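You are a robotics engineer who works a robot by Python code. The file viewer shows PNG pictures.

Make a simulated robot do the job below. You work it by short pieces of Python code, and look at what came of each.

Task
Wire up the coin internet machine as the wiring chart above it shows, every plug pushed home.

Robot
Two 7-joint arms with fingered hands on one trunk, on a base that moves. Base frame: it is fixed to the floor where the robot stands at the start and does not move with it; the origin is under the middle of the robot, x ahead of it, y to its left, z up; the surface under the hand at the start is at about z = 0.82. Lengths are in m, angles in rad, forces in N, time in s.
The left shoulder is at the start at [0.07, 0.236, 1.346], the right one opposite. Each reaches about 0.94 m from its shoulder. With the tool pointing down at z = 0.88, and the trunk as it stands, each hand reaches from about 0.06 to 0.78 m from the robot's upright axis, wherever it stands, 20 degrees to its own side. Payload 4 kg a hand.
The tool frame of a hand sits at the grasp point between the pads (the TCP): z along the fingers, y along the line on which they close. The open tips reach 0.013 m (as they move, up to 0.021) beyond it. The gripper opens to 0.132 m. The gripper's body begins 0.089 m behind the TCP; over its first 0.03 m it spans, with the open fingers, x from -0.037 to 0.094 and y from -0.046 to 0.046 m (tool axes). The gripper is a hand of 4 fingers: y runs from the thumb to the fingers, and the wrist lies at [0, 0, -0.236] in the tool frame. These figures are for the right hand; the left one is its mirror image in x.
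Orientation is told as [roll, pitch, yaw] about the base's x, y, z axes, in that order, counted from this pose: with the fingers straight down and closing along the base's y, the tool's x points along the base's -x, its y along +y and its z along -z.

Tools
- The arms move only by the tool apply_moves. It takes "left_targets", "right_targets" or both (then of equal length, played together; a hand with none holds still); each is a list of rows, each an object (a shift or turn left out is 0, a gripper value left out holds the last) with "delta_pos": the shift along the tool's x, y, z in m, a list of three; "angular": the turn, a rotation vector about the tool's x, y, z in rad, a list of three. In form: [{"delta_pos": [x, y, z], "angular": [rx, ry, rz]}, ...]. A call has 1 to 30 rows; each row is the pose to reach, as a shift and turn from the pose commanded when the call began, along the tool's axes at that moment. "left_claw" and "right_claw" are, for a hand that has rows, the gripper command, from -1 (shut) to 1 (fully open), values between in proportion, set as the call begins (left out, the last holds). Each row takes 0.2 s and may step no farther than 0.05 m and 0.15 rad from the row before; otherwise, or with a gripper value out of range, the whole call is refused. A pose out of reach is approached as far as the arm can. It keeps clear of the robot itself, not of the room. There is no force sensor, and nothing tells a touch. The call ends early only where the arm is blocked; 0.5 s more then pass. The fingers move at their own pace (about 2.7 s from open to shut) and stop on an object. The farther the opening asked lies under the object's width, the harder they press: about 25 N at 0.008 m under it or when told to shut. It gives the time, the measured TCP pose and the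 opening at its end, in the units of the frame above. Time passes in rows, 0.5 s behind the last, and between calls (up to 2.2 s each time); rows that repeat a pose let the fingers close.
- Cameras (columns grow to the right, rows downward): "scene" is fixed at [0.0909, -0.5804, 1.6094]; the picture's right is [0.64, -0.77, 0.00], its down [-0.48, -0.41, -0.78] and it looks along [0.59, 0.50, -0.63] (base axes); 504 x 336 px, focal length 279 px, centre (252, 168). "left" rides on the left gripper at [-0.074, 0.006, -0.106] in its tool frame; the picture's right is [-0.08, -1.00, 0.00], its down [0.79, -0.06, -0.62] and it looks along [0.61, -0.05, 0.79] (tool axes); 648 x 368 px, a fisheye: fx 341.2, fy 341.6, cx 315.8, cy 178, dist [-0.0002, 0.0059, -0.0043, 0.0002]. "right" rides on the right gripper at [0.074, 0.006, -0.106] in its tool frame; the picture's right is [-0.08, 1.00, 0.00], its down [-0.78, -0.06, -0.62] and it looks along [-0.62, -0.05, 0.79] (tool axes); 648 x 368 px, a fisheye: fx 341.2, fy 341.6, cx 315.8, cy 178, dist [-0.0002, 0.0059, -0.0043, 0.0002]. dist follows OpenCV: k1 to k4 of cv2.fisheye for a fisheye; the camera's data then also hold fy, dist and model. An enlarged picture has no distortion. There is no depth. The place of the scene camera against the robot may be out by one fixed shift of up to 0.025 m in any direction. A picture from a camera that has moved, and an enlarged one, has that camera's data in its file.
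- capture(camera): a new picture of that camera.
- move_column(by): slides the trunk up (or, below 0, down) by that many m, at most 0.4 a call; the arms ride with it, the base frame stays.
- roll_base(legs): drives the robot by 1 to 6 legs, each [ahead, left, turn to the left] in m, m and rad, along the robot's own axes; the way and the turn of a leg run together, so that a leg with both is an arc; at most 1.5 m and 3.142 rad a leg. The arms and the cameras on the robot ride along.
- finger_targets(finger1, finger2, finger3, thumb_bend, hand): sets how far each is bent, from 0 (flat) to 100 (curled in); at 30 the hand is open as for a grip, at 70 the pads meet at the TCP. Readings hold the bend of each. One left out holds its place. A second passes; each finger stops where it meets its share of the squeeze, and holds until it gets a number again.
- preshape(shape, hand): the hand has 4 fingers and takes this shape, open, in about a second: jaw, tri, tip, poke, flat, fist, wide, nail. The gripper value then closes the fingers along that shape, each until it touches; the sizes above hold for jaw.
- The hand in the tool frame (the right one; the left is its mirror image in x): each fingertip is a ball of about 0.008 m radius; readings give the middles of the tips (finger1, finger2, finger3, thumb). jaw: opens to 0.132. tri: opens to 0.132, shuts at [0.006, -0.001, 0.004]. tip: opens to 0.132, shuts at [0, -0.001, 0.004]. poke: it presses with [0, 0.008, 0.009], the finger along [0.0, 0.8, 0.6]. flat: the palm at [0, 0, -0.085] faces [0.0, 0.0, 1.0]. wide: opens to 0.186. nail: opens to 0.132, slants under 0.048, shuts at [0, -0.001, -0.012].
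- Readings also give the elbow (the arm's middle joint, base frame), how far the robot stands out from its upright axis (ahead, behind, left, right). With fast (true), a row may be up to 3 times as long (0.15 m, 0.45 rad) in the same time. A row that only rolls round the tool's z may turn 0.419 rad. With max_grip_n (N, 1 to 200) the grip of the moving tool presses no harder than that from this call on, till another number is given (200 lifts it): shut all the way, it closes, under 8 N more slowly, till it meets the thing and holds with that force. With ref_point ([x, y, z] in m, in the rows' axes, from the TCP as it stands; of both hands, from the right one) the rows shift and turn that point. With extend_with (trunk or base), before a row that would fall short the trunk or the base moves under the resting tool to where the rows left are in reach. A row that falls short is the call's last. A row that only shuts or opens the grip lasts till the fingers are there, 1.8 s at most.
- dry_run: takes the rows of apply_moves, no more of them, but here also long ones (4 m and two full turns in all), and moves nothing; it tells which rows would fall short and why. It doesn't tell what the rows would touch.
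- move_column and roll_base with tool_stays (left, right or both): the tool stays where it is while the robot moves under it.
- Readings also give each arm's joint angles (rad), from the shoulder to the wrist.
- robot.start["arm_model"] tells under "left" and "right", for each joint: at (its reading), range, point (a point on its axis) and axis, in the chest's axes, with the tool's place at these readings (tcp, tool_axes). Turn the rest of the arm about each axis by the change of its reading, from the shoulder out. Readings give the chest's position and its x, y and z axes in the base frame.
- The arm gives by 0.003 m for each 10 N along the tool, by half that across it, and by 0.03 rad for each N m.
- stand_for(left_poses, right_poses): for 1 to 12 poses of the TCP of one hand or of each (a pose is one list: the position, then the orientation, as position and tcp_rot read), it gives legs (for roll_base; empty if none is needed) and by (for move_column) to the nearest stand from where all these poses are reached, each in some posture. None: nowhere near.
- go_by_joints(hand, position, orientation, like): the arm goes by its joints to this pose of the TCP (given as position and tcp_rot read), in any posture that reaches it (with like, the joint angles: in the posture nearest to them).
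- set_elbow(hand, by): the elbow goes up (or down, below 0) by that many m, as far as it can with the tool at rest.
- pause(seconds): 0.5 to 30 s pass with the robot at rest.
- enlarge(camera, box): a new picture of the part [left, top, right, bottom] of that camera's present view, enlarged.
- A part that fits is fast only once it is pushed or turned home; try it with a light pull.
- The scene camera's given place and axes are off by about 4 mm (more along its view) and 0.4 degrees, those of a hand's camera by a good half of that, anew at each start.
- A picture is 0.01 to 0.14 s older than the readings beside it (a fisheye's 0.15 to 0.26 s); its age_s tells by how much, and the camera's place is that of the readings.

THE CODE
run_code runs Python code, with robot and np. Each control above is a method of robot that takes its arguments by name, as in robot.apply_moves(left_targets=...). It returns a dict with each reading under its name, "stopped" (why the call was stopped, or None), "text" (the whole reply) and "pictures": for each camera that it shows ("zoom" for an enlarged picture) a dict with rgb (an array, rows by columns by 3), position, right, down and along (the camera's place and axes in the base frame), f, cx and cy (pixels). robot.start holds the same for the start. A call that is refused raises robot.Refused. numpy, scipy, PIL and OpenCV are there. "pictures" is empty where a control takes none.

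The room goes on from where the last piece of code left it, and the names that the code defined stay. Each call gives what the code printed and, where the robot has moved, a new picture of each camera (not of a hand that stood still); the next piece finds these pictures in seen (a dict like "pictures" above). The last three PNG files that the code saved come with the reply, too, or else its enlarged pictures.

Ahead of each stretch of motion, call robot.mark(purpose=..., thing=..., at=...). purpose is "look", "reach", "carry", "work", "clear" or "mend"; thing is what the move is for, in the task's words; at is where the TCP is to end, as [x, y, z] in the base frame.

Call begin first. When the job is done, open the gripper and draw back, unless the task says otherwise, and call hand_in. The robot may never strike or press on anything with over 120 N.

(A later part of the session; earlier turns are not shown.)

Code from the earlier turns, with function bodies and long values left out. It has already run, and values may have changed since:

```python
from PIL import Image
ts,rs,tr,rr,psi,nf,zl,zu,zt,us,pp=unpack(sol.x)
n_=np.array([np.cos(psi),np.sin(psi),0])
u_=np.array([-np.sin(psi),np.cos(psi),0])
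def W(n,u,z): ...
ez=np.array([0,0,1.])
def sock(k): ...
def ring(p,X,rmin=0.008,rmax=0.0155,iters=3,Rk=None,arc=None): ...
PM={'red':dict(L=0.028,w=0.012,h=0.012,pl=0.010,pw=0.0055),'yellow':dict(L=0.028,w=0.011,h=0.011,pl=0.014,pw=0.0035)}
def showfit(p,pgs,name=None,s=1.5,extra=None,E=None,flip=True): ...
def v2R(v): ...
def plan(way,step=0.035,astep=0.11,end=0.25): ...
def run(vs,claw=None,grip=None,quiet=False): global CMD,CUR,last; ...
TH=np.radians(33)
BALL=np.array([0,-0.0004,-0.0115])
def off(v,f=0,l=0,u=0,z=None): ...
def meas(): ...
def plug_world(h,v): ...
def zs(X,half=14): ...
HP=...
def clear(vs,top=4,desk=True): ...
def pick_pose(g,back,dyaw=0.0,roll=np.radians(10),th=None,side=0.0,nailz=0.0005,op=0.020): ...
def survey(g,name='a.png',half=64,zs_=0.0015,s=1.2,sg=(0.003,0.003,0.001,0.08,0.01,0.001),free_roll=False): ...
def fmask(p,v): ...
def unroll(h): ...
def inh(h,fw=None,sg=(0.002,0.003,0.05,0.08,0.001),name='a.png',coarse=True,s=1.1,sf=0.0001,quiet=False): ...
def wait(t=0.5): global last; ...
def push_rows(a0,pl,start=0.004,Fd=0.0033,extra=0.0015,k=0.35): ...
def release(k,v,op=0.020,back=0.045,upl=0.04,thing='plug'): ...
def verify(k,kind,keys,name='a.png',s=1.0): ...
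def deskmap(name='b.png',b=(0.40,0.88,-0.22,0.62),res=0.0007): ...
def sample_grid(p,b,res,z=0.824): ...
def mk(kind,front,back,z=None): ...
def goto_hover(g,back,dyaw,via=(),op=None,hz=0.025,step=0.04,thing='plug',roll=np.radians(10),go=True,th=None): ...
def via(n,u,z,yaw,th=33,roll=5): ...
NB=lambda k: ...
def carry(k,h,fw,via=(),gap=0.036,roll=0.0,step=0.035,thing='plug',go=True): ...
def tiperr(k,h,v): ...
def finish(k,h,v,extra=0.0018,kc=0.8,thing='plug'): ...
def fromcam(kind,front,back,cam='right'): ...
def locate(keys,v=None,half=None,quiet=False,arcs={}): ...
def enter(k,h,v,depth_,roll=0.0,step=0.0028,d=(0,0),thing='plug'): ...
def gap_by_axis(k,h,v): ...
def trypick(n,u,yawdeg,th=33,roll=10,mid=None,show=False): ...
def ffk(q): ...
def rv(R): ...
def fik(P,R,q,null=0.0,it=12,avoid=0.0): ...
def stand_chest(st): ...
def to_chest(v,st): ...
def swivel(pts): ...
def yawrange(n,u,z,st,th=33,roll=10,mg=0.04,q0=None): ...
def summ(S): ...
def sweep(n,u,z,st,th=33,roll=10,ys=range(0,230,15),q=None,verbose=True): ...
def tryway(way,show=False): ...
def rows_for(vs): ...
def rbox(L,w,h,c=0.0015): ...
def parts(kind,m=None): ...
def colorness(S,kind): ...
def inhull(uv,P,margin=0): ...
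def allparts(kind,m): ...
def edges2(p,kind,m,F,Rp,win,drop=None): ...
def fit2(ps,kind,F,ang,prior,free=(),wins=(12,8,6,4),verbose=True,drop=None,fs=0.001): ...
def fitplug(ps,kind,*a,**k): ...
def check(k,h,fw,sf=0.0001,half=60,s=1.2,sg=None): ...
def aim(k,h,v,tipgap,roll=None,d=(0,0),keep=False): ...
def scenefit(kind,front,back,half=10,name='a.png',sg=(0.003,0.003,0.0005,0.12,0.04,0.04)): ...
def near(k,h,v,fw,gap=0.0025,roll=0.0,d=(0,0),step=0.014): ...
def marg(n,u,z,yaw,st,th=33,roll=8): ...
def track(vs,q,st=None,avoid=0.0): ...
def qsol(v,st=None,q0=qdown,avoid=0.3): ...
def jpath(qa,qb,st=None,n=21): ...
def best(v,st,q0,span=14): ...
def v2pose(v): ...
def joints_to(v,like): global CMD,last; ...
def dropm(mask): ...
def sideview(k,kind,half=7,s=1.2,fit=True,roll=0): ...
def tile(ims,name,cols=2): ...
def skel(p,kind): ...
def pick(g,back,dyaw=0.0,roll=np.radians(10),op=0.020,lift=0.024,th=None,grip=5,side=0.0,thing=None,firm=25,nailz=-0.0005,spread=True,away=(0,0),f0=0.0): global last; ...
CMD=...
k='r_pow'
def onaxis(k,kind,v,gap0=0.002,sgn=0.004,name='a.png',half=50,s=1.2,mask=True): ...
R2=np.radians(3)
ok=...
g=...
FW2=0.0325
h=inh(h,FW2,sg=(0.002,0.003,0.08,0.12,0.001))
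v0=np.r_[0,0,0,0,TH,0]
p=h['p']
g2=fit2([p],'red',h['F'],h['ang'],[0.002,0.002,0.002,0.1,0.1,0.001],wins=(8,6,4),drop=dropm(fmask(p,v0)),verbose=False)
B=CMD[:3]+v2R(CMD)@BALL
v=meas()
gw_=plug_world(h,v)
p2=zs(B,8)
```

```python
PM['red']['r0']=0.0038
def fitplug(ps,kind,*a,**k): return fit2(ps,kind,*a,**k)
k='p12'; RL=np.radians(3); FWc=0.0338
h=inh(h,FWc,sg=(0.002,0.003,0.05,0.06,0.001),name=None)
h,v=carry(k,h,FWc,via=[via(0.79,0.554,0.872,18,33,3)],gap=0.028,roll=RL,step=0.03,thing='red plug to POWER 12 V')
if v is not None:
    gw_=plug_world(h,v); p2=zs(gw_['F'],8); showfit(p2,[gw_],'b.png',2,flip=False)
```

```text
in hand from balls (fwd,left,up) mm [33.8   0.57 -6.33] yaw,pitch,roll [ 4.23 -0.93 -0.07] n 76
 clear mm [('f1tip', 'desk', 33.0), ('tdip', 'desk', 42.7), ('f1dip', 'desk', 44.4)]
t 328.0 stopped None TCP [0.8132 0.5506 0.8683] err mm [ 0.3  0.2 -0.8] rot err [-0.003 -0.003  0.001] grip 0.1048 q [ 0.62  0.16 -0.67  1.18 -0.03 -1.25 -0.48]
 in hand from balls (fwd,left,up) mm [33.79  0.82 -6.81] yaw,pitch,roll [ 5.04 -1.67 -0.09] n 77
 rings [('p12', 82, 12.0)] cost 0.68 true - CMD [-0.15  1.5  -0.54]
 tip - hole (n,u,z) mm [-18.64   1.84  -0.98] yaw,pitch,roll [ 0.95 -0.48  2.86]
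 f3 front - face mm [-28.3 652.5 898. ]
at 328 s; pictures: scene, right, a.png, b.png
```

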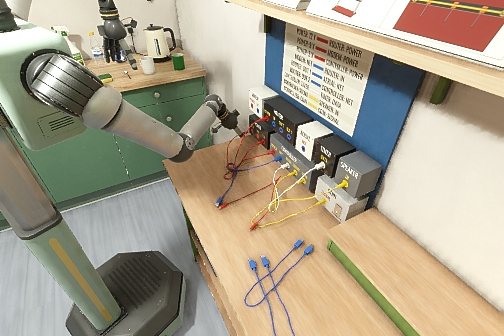

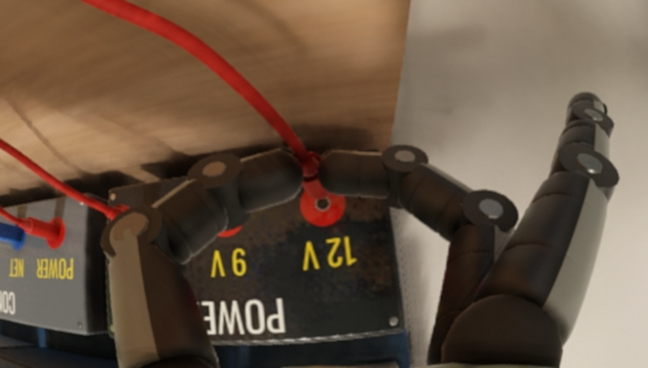

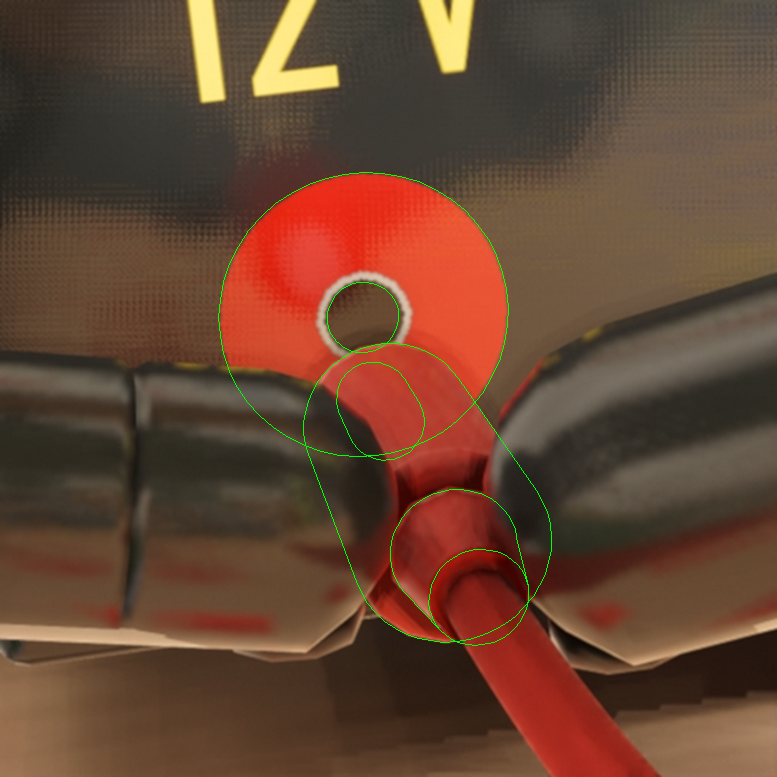

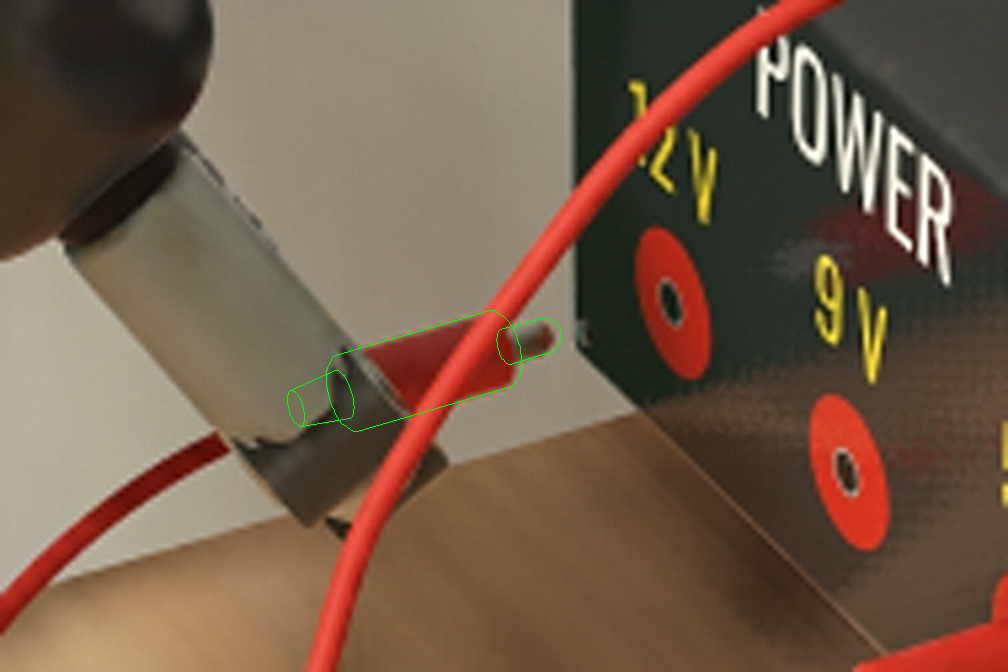

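```python
FWc=0.033; TN='red plug into POWER 12 V'
h=inh(h,FWc,name=None,coarse=False); v=locate(NB(k),quiet=True)
h,v=near(k,h,v,FWc,gap=0.0022,roll=RL,d=(-0.0001,0.0002))
def sidecheck(k,h,v,name='b.png',half=6,s=2):
    gw_=plug_world(h,v); p2=zs(sock(k)-n_*0.008,half); o=ring(p2,sock(k),0.008,0.0165); q=dict(p2)
    if o and o[2]>50 and np.linalg.norm(o[0]-sock(k))<0.001: q['position']=np.array(p2['position'])-(o[0]-sock(k))
    t=np.linspace(0,2*np.pi,50); c=np.cos(t)[:,None]*u_+np.sin(t)[:,None]*ez
    tile([showfit(q,[],None,s*0.62,flip=False),showfit(q,[gw_],None,s*0.62,extra=[sock(k)+0.01215*c],flip=False)],name)
sidecheck(k,h,v)
```

```text
in hand from balls (fwd,left,up) mm [33.    0.91 -6.55] yaw,pitch,roll [ 5.06 -1.86 -0.09] n 73
t 329.6 stopped None TCP [0.8299 0.5485 0.8695] err mm [-0.2 -0.5 -0.1] rot err [-0.003  0.003  0.004] grip 0.1048 q [ 0.66  0.15 -0.66  1.11 -0.02 -1.22 -0.48]
 in hand from balls (fwd,left,up) mm [32.96  0.94 -6.56] yaw,pitch,roll [ 5.1  -1.94 -0.04] n 73
 rings [('p5', 47, 11.79), ('p12', 64, 11.89)] cost 1.5 true - CMD [-1.04  1.21 -0.34]
 tip - hole (n,u,z) mm [-3.14 -0.23  0.17] yaw,pitch,roll [ 0.21 -0.41  2.8 ]
 f3 front - face mm [-10.7 650.6 898.6]
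at 330 s; pictures: scene, right, a.png, b.png
```

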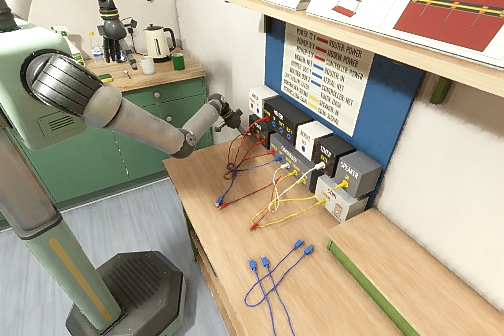

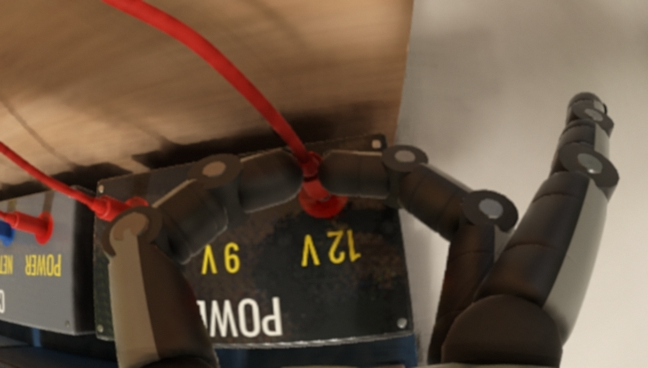

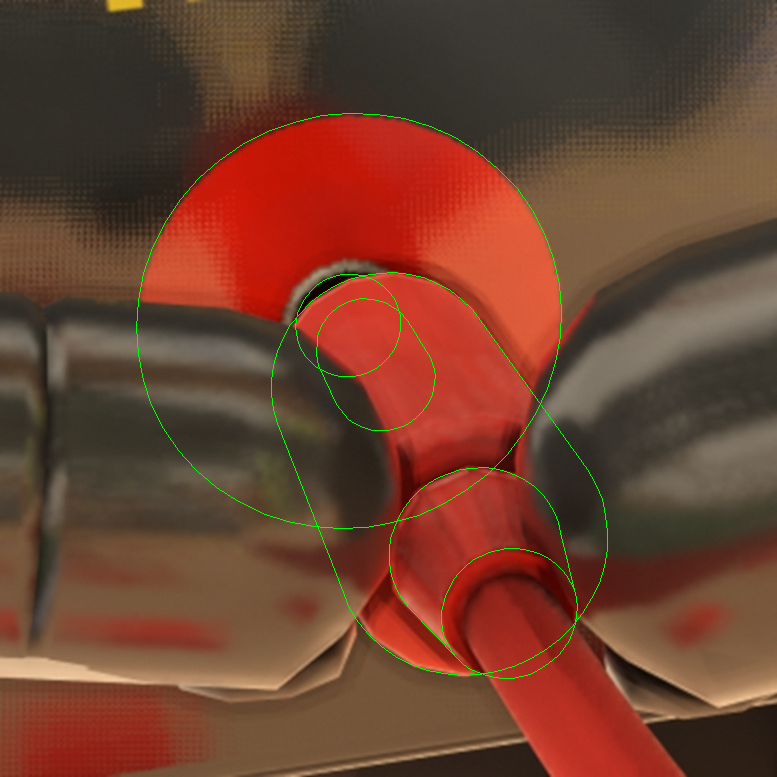

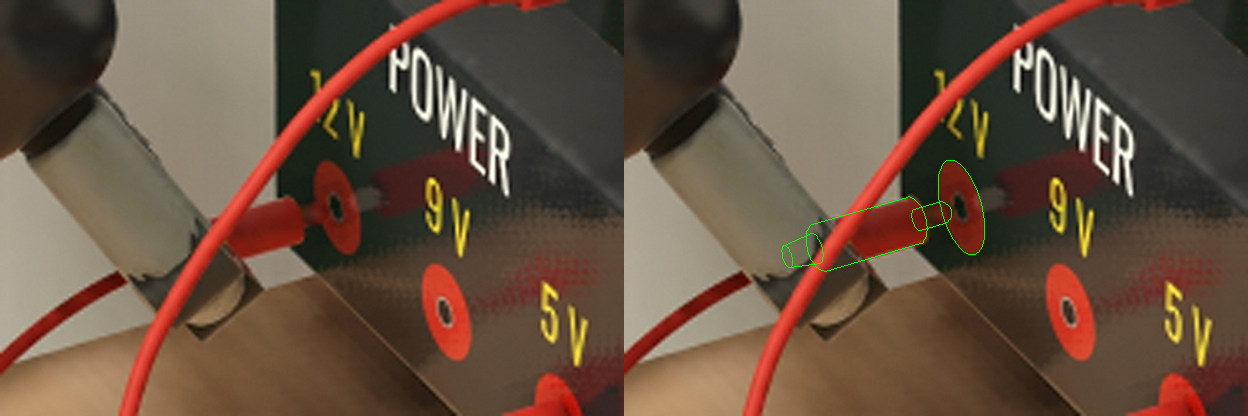

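```python
enter(k,h,v,0.0072,roll=RL,step=0.0027,thing=TN,d=(-0.0001,0.0002))
h2,v=check(k,h,FWc,half=45); sidecheck(k,h2,v)
```

```text
t 331.2 stopped None TCP [0.8364 0.549  0.8684] err mm [-4.1 -0.3 -1. ] rot err [ 0.     0.005 -0.002] grip 0.1048 q [ 0.68  0.14 -0.66  1.06 -0.02 -1.19 -0.48]
 in hand from balls (fwd,left,up) mm [33.04  0.8  -5.75] yaw,pitch,roll [ 4.91 -0.13 -0.05] n 79
 rings [('p12', 58, 12.09)] cost 1.02 true - CMD [-4.4   1.83 -1.22]
 tip - hole (n,u,z) mm [3.87 0.04 0.33] yaw,pitch,roll [-0.64  1.66  3.25]
 f3 front - face mm [ -2.8 652.  898.6]
at 331 s; pictures: scene, right, a.png, b.png
```

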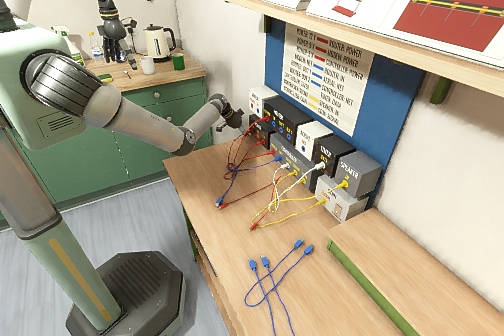

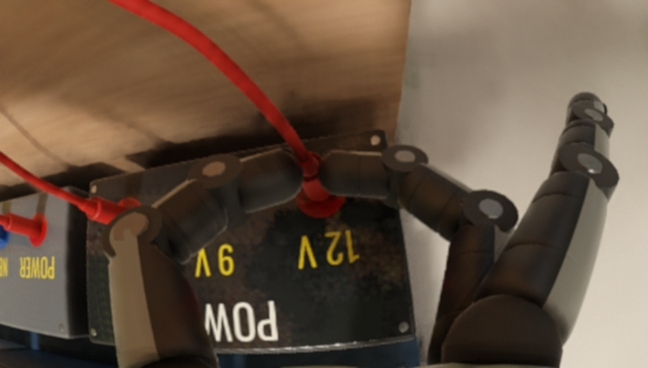

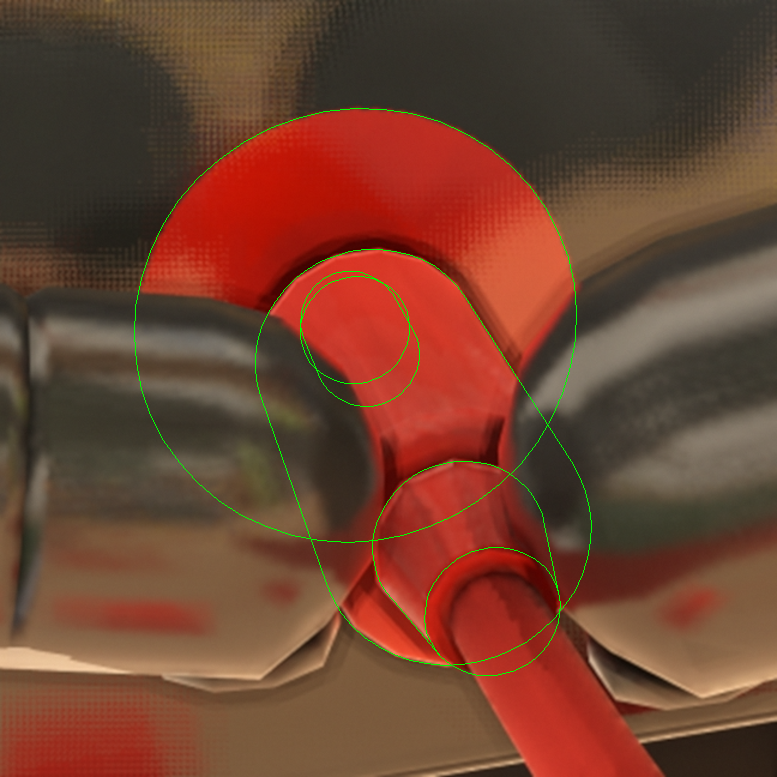

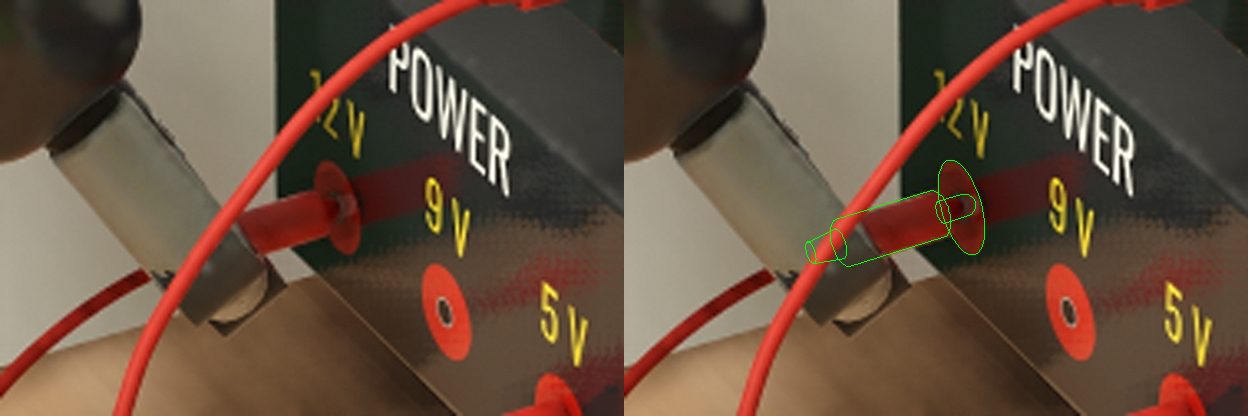

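```python
h3,v=finish(k,h2,v,extra=0.0012,kc=1.0,thing=TN); print(gap_by_axis(k,h3,v)); sidecheck(k,h3,v); _=sideview(k,'red')
```

```text
t 332.8 stopped None TCP [0.8419 0.5497 0.8704] err mm [-5.5  0.8  0.1] rot err [-0.001  0.005 -0.002] grip 0.1048 q [ 0.7   0.13 -0.65  1.03 -0.03 -1.18 -0.49]
 in hand from balls (fwd,left,up) mm [32.51  1.48 -5.63] yaw,pitch,roll [ 6.53 -0.3  -0.04] n 82
 rings [('p5', 44, 12.17), ('p12', 51, 12.33)] cost 0.82 true - CMD [-5.17  1.76 -1.06]
 tip - hole (n,u,z) mm [9.46 0.64 1.48] yaw,pitch,roll [1.   1.56 3.23]
 f3 front - face mm [  3.2 651.6 899.6]
(np.float64(-0.0042277311764803505), np.float64(3.7035782672970305e-05))
p12 ring (82, np.float64(12.08), array([-0. , -0.4, -0. ])) front - hole [ 1.03  0.38 -0.01] [0.3 0.5 0. ] 56
at 333 s; pictures: scene, right, a.png, b.png
```

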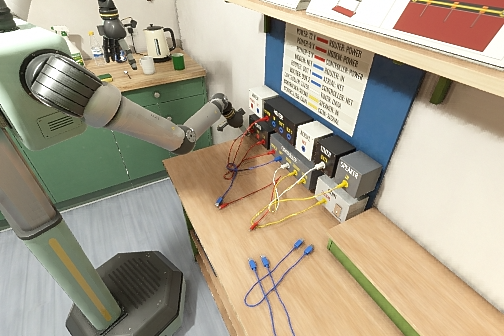

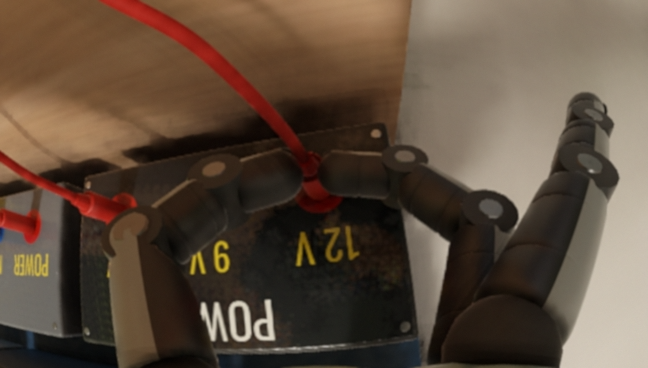

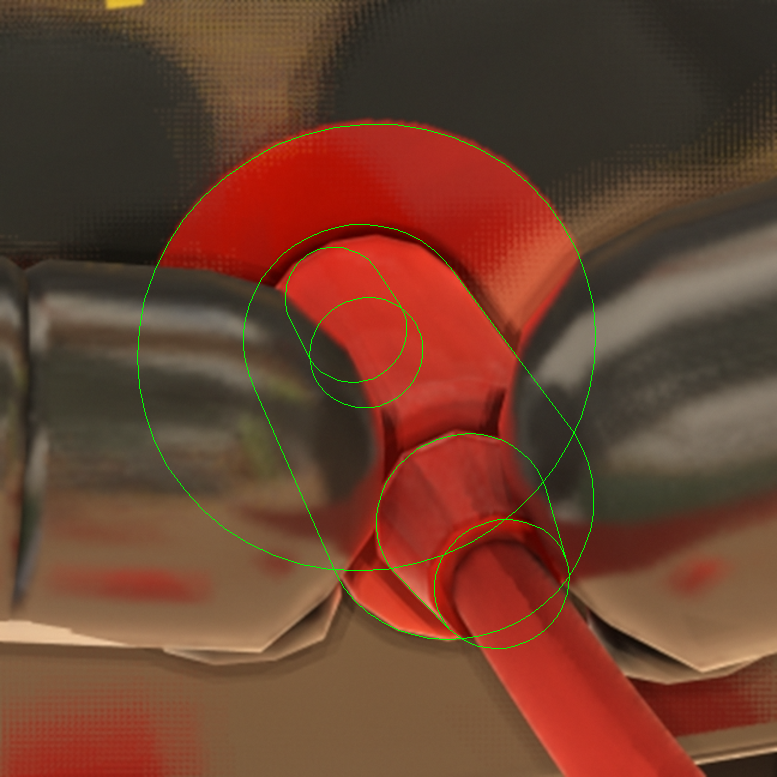

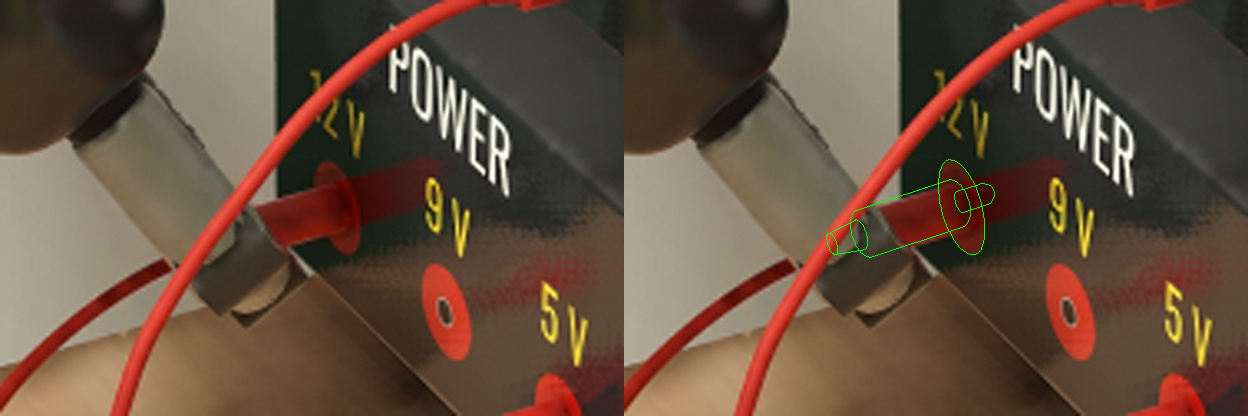

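```python
_=onaxis(k,'red',v,gap0=0.0,sgn=0.002,half=40,name=None)
release(k,v,op=0.0185,thing='red plug'); wait()
verify(k,'red',NB(k)); _=sideview(k,'red'); deskmap(b=(0.42,0.88,0.0,0.66),res=0.0006)
```

```text
p12 front-hole [ 1.04 -0.17  0.21] ang [-0.1  0.2 -0. ] front from balls [33.7 -2.  -5.7] 95
t 335.2 stopped None TCP [0.796  0.5479 0.9088] err mm [-1.2  0.  -0.5] rot err [0.003 0.004 0.001] grip 0.0195 q [ 0.6   0.2  -0.66  1.35 -0.02 -1.38 -0.47]
t 335.7 stopped None TCP [0.7963 0.5478 0.9084] err mm [-1.  -0.1 -0.9] rot err [0.003 0.004 0.001] grip 0.0195 q [ 0.6   0.2  -0.66  1.35 -0.02 -1.38 -0.47]
p12 front - hole mm [-0.05 -0.04  0.3 ] [-0.5 -0.2  0. ]
p12 ring (85, np.float64(12.08), array([-0. , -0.4, -0. ])) front - hole [0.86 0.35 0.01] [-0.2 -0.2  0. ] 59
at 336 s; pictures: scene, right, a.png, b.png
```

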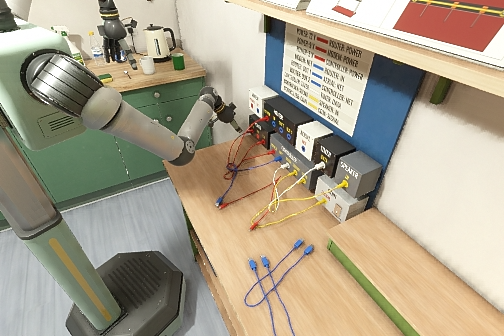

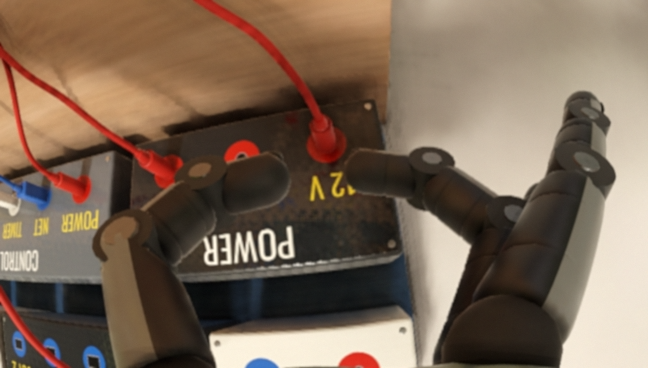

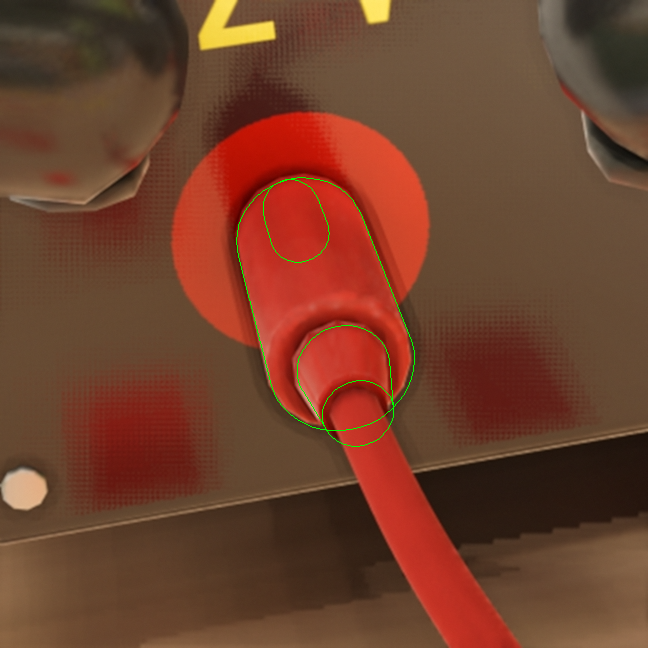

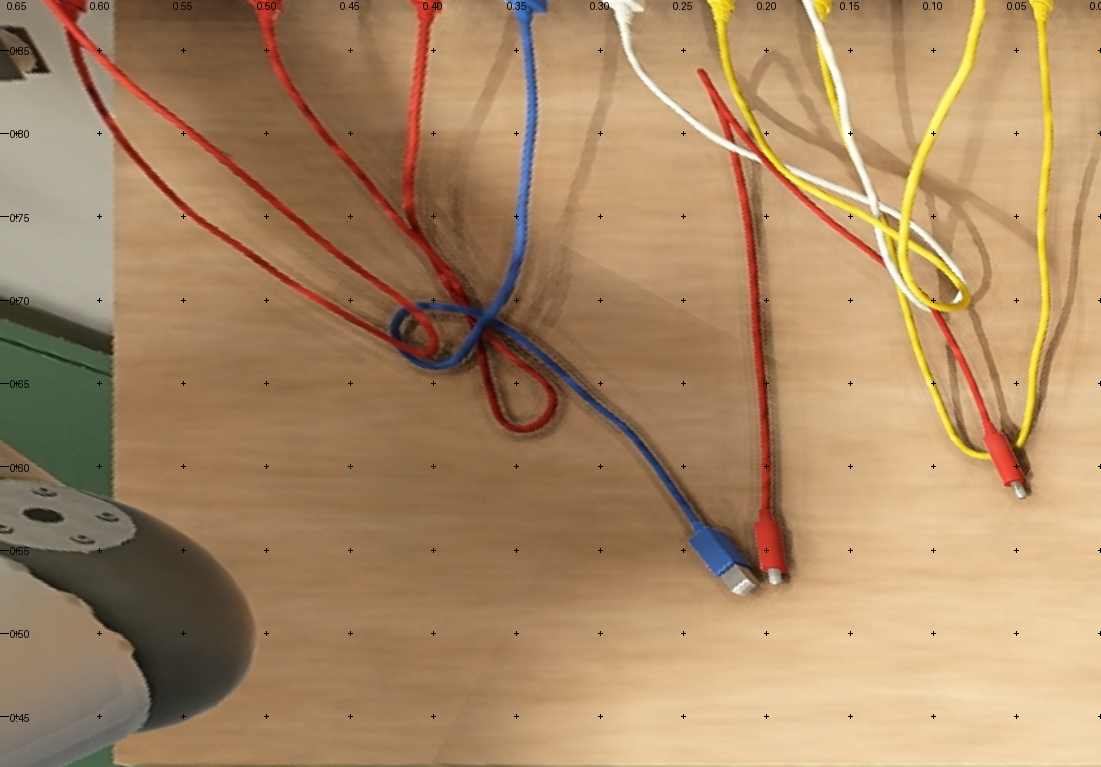

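```python
g=scenefit('red',(0.536,0.195),(0.565,0.199),name=None); gbl=scenefit('blue',(0.538,0.223),(0.561,0.239),name=None)
p=zs(W(0.55,0.215,0.825),10); showfit(p,[g,gbl],'b.png',1.6,flip=False)
DY=np.radians(-17); RR=np.radians(7)
def boxdist(X,gq):
    q=gq['R'].T@(X-gq['F']); m=gq['m']; d=np.abs(q-[-m['L']/2+m['pl']/2,0,0])-np.array([m['L']/2+m['pl']/2,m['w']/2,m['h']/2]); return np.linalg.norm(np.maximum(d,0))
def handgap(v,gq):
    R=v2R(v); out={}
    for a_,b_ in(('ttip','tdip'),('tdip','tpip'),('f2tip','f2dip'),('f2dip','f2pip'),('f1tip','f1dip')):
        A,B_=np.array(HP[a_]),np.array(HP[b_]); out[a_]=round(1000*min(boxdist(v[:3]+R@(A+(B_-A)*t)[:3],gq)-(A+(B_-A)*t)[3] for t in np.linspace(0,1,9)),1)
    return out
_c=CMD.copy(); CMD=CMD.copy(); CMD[3]=psi+np.radians(100)
for dy in(0,-10,-17,-24): print(dy,handgap(pick_pose(g,0.0305,np.radians(dy),RR,nailz=-0.0005,op=0.0185),gbl))
gp=pick_pose(g,0.0305,DY,RR); CMD=_c
print(np.degrees(gp[3]-psi)); hv=off(gp,u=0.025)
way=[via(0.71,0.55,0.955,12,33,4),via(0.59,0.43,0.97,72,30,5),via(0.56,0.27,0.925,140,32,7),off(hv,u=0.022),hv]
print(tryway(way+[gp])); clear(plan(way))
```

```text
red F [0.5377 0.1938 0.8255] yaw,pitch,roll deg [-170.9     1.28    0.03] {} sd [0.38 0.38 0.5 ] [1.37 1.59 0.06] n [91] cost 4.2
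blue F [0.5363 0.2172 0.8261] yaw,pitch,roll deg [-142.06   -0.55    1.29] {} sd [0.34 0.39 0.5 ] [0.54 0.72 1.82] n [104] cost 2.7
0 {'ttip': np.float64(-6.5), 'tdip': np.float64(-1.4), 'f2tip': np.float64(34.3), 'f2dip': np.float64(50.6), 'f1tip': np.float64(104.9)}
-10 {'ttip': np.float64(-1.1), 'tdip': np.float64(2.9), 'f2tip': np.float64(33.7), 'f2dip': np.float64(49.0), 'f1tip': np.float64(102.3)}
-17 {'ttip': np.float64(2.7), 'tdip': np.float64(6.1), 'f2tip': np.float64(33.0), 'f2dip': np.float64(47.2), 'f1tip': np.float64(99.7)}
-24 {'ttip': np.float64(6.4), 'tdip': np.float64(9.7), 'f2tip': np.float64(32.0), 'f2dip': np.float64(45.0), 'f1tip': np.float64(96.9)}
172.10175978520792
True
 clear mm [('tdip', 'desk', 30.3), ('f1tip', 'desk', 30.4), ('f2dip', 'desk', 39.2), ('f1dip', 'desk', 40.7)]
at 336 s; pictures: scene, b.png
```

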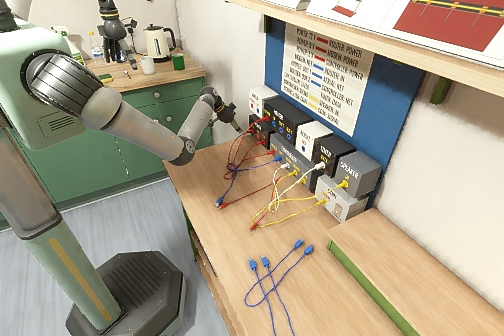

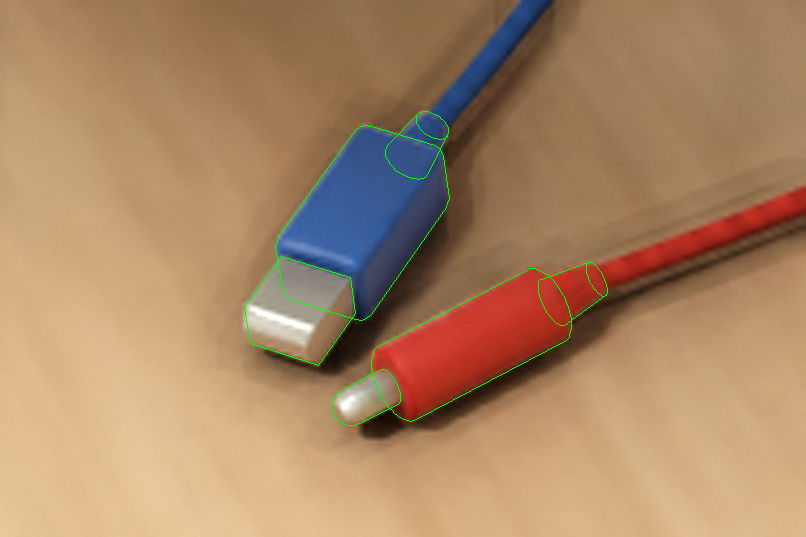

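```python
robot.mark(purpose='reach',thing='red cable, first plug',at=gp[:3].tolist())
run(plan(way,step=0.045,astep=0.13)+[hv],quiet=True); wait()
g=survey(g,half=54); gbl2=survey(gbl,half=54,name=None,sg=(0.003,0.003,0.001,0.05,0.02,0.02))
print(handgap(pick_pose(g,0.0305,DY,RR,nailz=-0.0005,op=0.0195),gbl2))
```

```text
t 344.9 stopped None TCP [0.5632 0.1987 0.8488] err mm [ 0.4  2.1 -0.2] rot err [-0.003  0.002 -0.003] grip 0.0195 q [ 1.46  0.85 -2.19  1.34 -1.29  0.5  -2.17]
red F [0.5372 0.1918 0.8247] yaw,pitch,roll deg [-171.49    0.01    0.08] {} sd [0.29 0.13 0.15] [0.11 0.2  0.06] n [231] cost 9.5
 from balls [ 31.1  10.9 -33.7] yaw rel 16.5
blue F [0.5367 0.2153 0.8254] yaw,pitch,roll deg [-142.32   -0.61    0.8 ] {} sd [0.22 0.14 0.13] [0.35 0.21 0.45] n [263] cost 9.3
 from balls [ 34.8 -12.3 -33. ] yaw rel 45.7
{'ttip': np.float64(2.2), 'tdip': np.float64(5.6), 'f2tip': np.float64(32.7), 'f2dip': np.float64(47.0), 'f1tip': np.float64(99.5)}
at 345 s; pictures: scene, right, a.png
```

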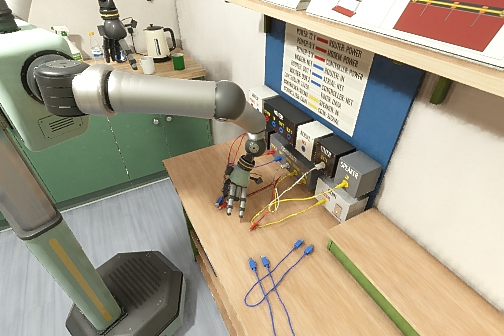

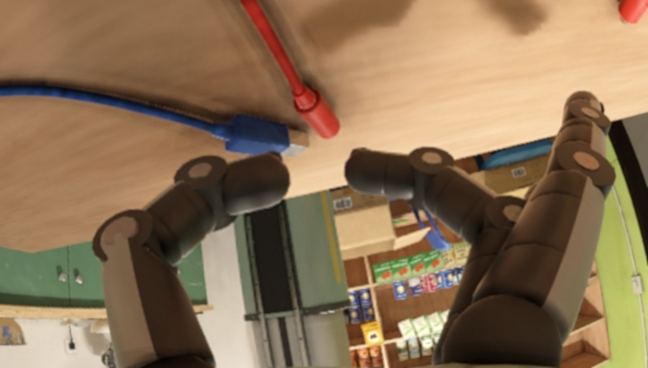

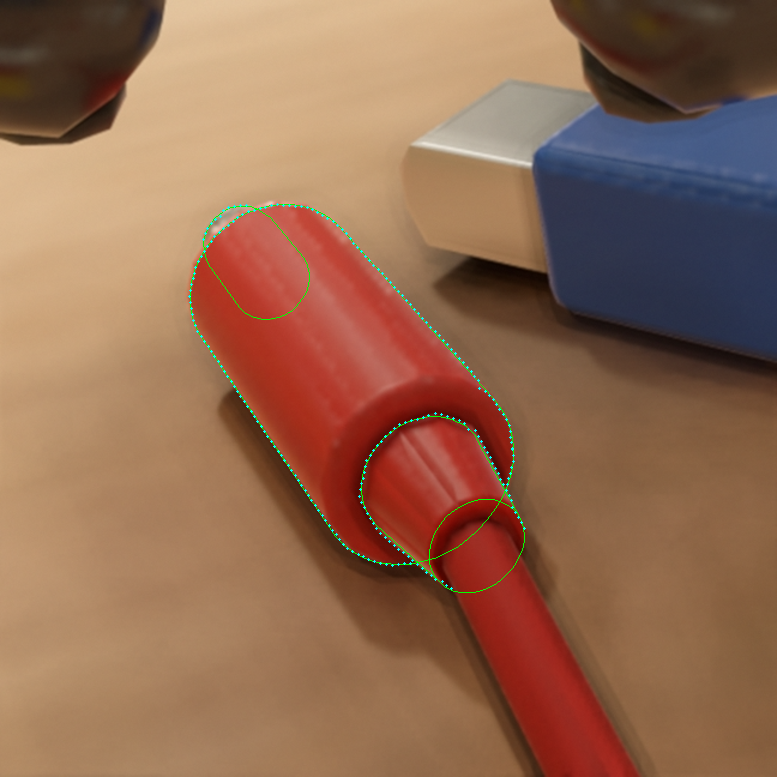

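```python
h=pick(g,0.030,np.radians(-15),roll=RR,op=0.0195,lift=0.028,thing='red cable, first plug',away=(0.0,0.0))
h=inh(h,0.032,sg=(0.002,0.003,0.12,0.12,0.001))
v0=np.r_[0,0,0,0,TH,0]; p=h['p']; g2=fit2([p],'red',h['F'],h['ang'],[0.002,0.002,0.002,0.1,0.1,0.001],wins=(8,6,4),drop=dropm(fmask(p,v0)),verbose=False)
print((g2['F']-v2R(v0)@BALL)*1000,np.degrees(g2['ang']))
```

```text
clear mm [('tdip', 'desk', 4.2), ('f1tip', 'desk', 4.4), ('f2dip', 'desk', 13.2)]
 down err [ 0.1  0.2 -1.4] shut err [ 0.4 -0.2 -0.3] grip 0.0057 [11.0, 74.0, 17.0, 89.0]
 firm 0.0031 [[0.0001, 0.0088, -0.011], [0.0009, -0.0138, -0.0119]]
t 352.2 stopped None TCP [0.562  0.1951 0.8571] err mm [ 0.2  0.8 -1. ] rot err [ 0.004 -0.    -0.004] grip 0.0988 q [ 1.48  0.86 -2.19  1.36 -1.31  0.49 -2.19]
[[0.0231, 0.0982, -0.0076], [0.0001, 0.0088, -0.011], [-0.023, 0.1029, -0.0132], [0.0009, -0.0138, -0.0119]] [5.0, 74.0, 1.0, 89.0]
 in hand from balls (fwd,left,up) mm [31.94  2.75 -8.23] yaw,pitch,roll [ 7.31 -1.42 -0.  ] n 106
[32.462   2.7368 -8.3688] [ 7.4179 -1.2132 -0.0017]
at 352 s; pictures: scene, right, a.png
```

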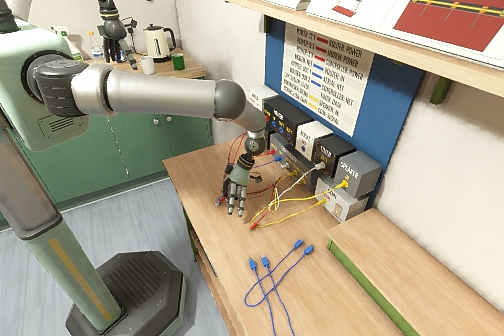

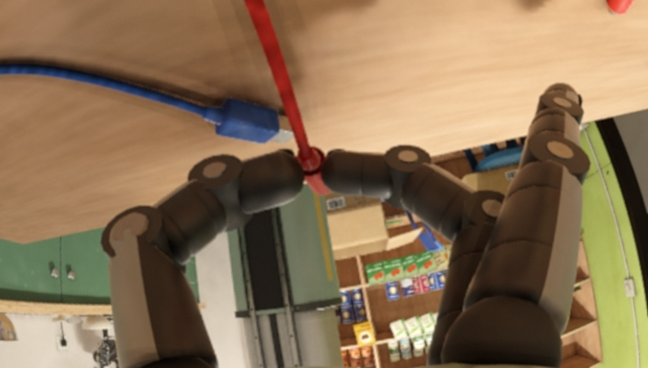

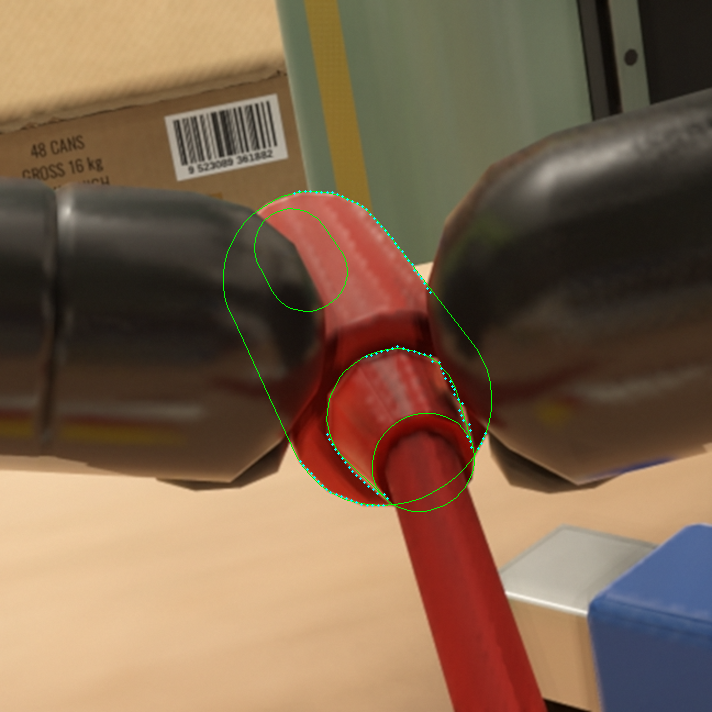

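```python
def weave(name='b.png',X=None,half=46):
    p2=zs(W(0.73,0.24,0.87) if X is None else X,half); Image.fromarray(p2['rgb']).resize((1260,840),Image.LANCZOS).save(name)
E1=via(0.56,0.50,0.95,120,33,5); E2=via(0.59,0.82,1.0,102,33,5)
way=[via(0.555,0.30,0.915,150,33,6),E1]
print(tryway(way+[via(0.575,0.66,0.975,110,33,5),E2]))
robot.mark(purpose='work',thing='red cable, drawing it out of the other cords',at=E2[:3].tolist())
run(plan(way,step=0.028),quiet=True); wait(); weave()
```

```text
True
t 356.0 stopped None TCP [0.5597 0.5022 0.9499] err mm [-0.3  2.2 -0.1] rot err [ 0.002 -0.001 -0.001] grip 0.1007 q [ 1.39  0.8  -1.7   1.74 -0.98  0.3  -0.75]
at 356 s; pictures: scene, right, b.png
```

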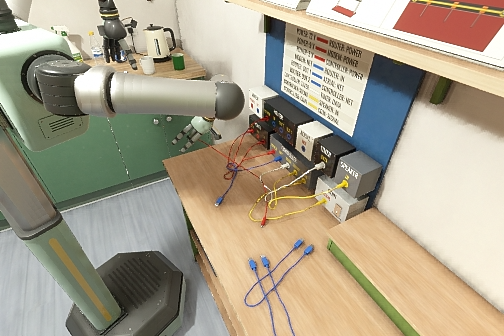

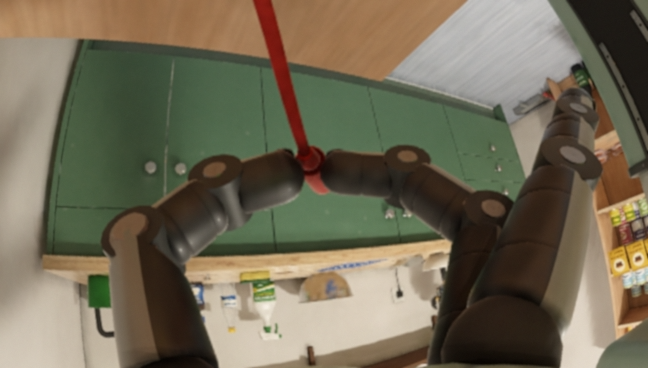

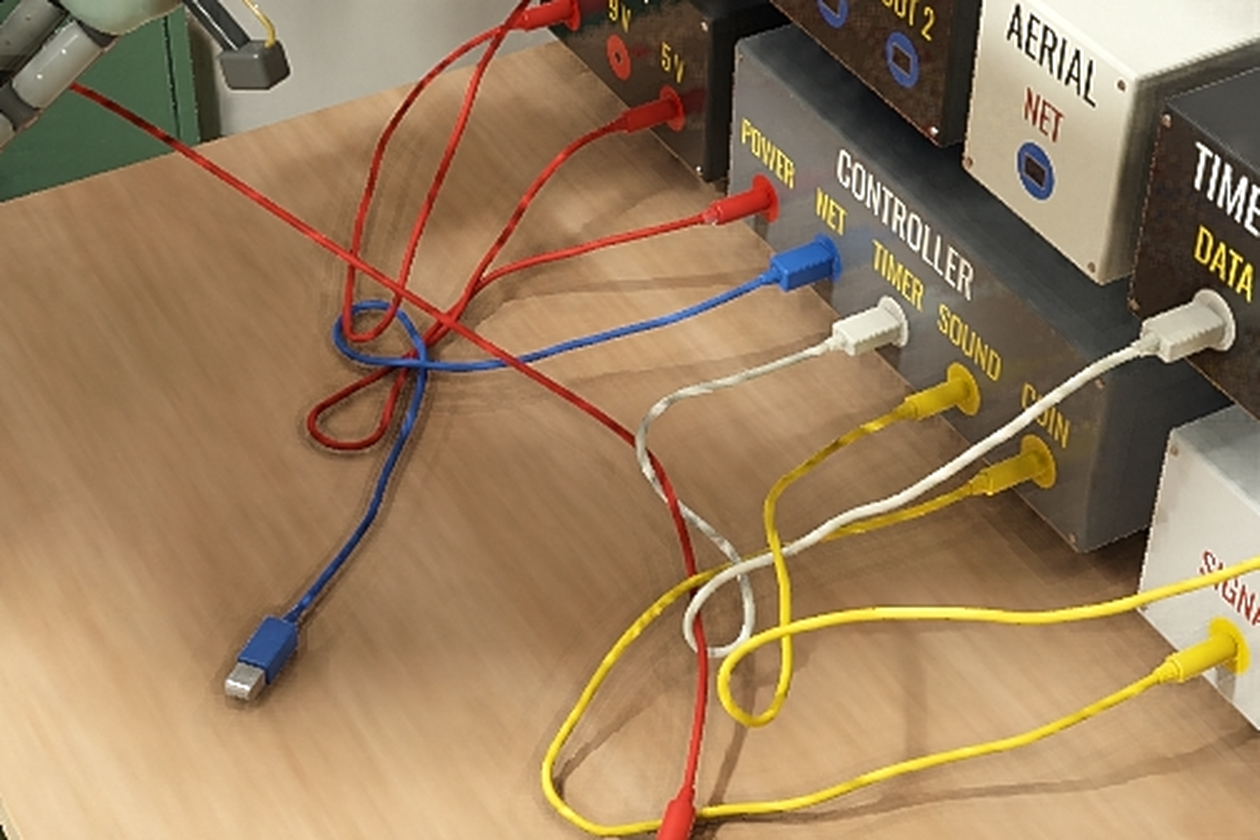

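```python
Em=via(0.57,0.67,0.97,108,33,5)
run(plan([Em],step=0.022),quiet=True); wait(); weave()
```

```text
t 359.4 stopped None TCP [0.5685 0.6708 0.9696] err mm [-1.5  0.8 -0.4] rot err [-0.003  0.     0.001] grip 0.1007 q [ 1.38  0.41 -1.6   1.48 -0.96  0.16 -0.43]
at 359 s; pictures: scene, right, b.png
```

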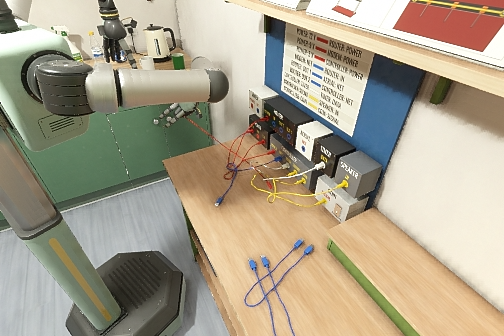

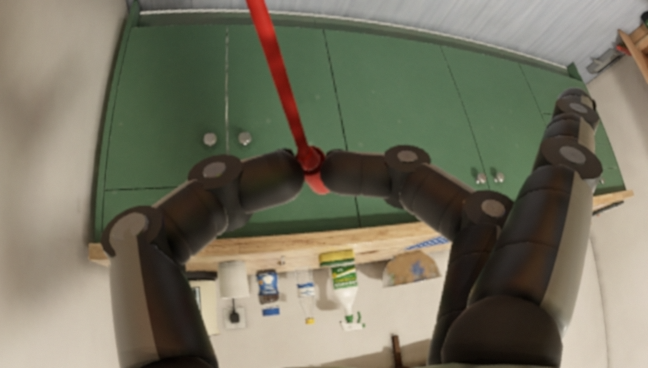

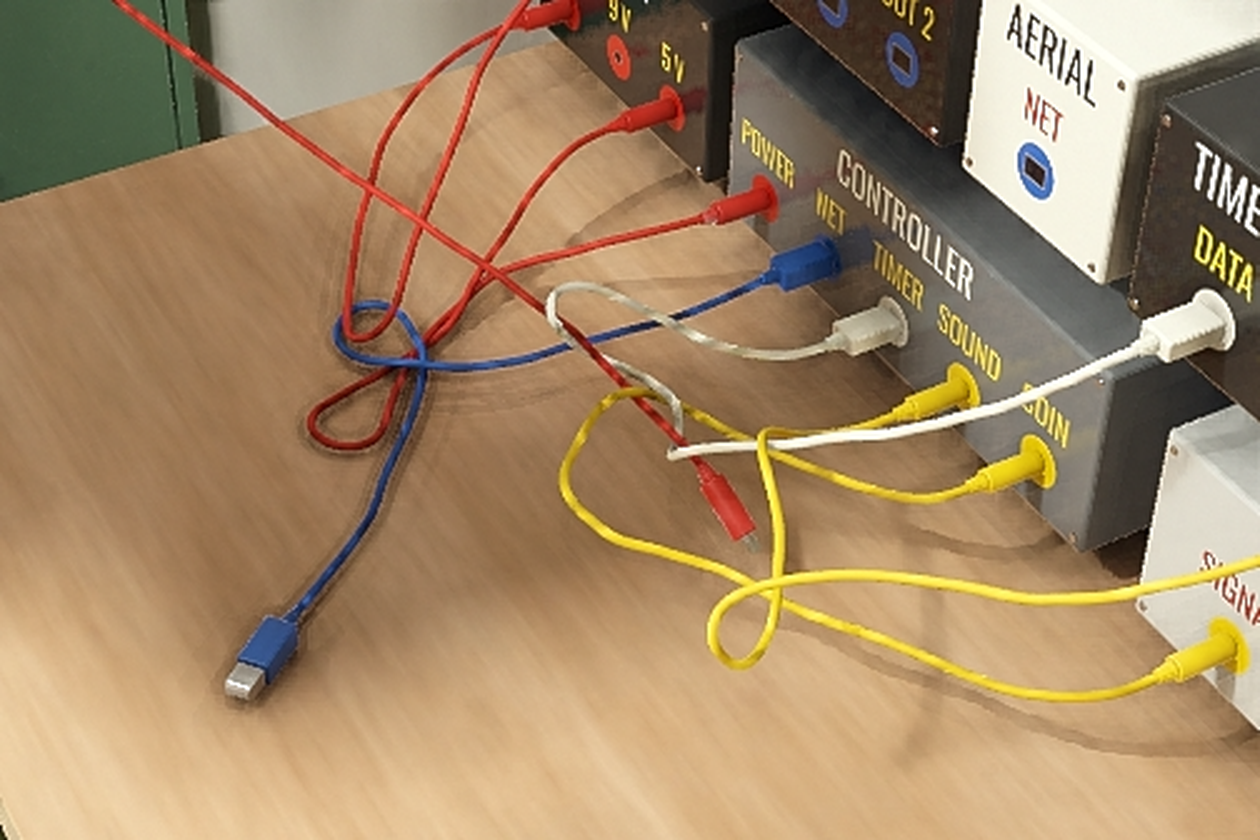

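```python
Em=via(0.565,0.72,0.975,106,33,5)
run(plan([Em],step=0.012),quiet=True); wait(); weave(X=W(0.73,0.24,0.89),half=36)
h=inh(h,0.032,sg=(0.002,0.003,0.08,0.1,0.001),name=None)
```

```text
t 361.7 stopped None TCP [0.5644 0.7215 0.9743] err mm [-0.6  1.5 -0.7] rot err [-0.     0.003  0.   ] grip 0.1007 q [ 1.39  0.28 -1.61  1.37 -0.94  0.15 -0.38]
 in hand from balls (fwd,left,up) mm [32.    2.75 -8.7 ] yaw,pitch,roll [ 8.07 -1.79  0.03] n 109
at 362 s; pictures: scene, right, b.png
```

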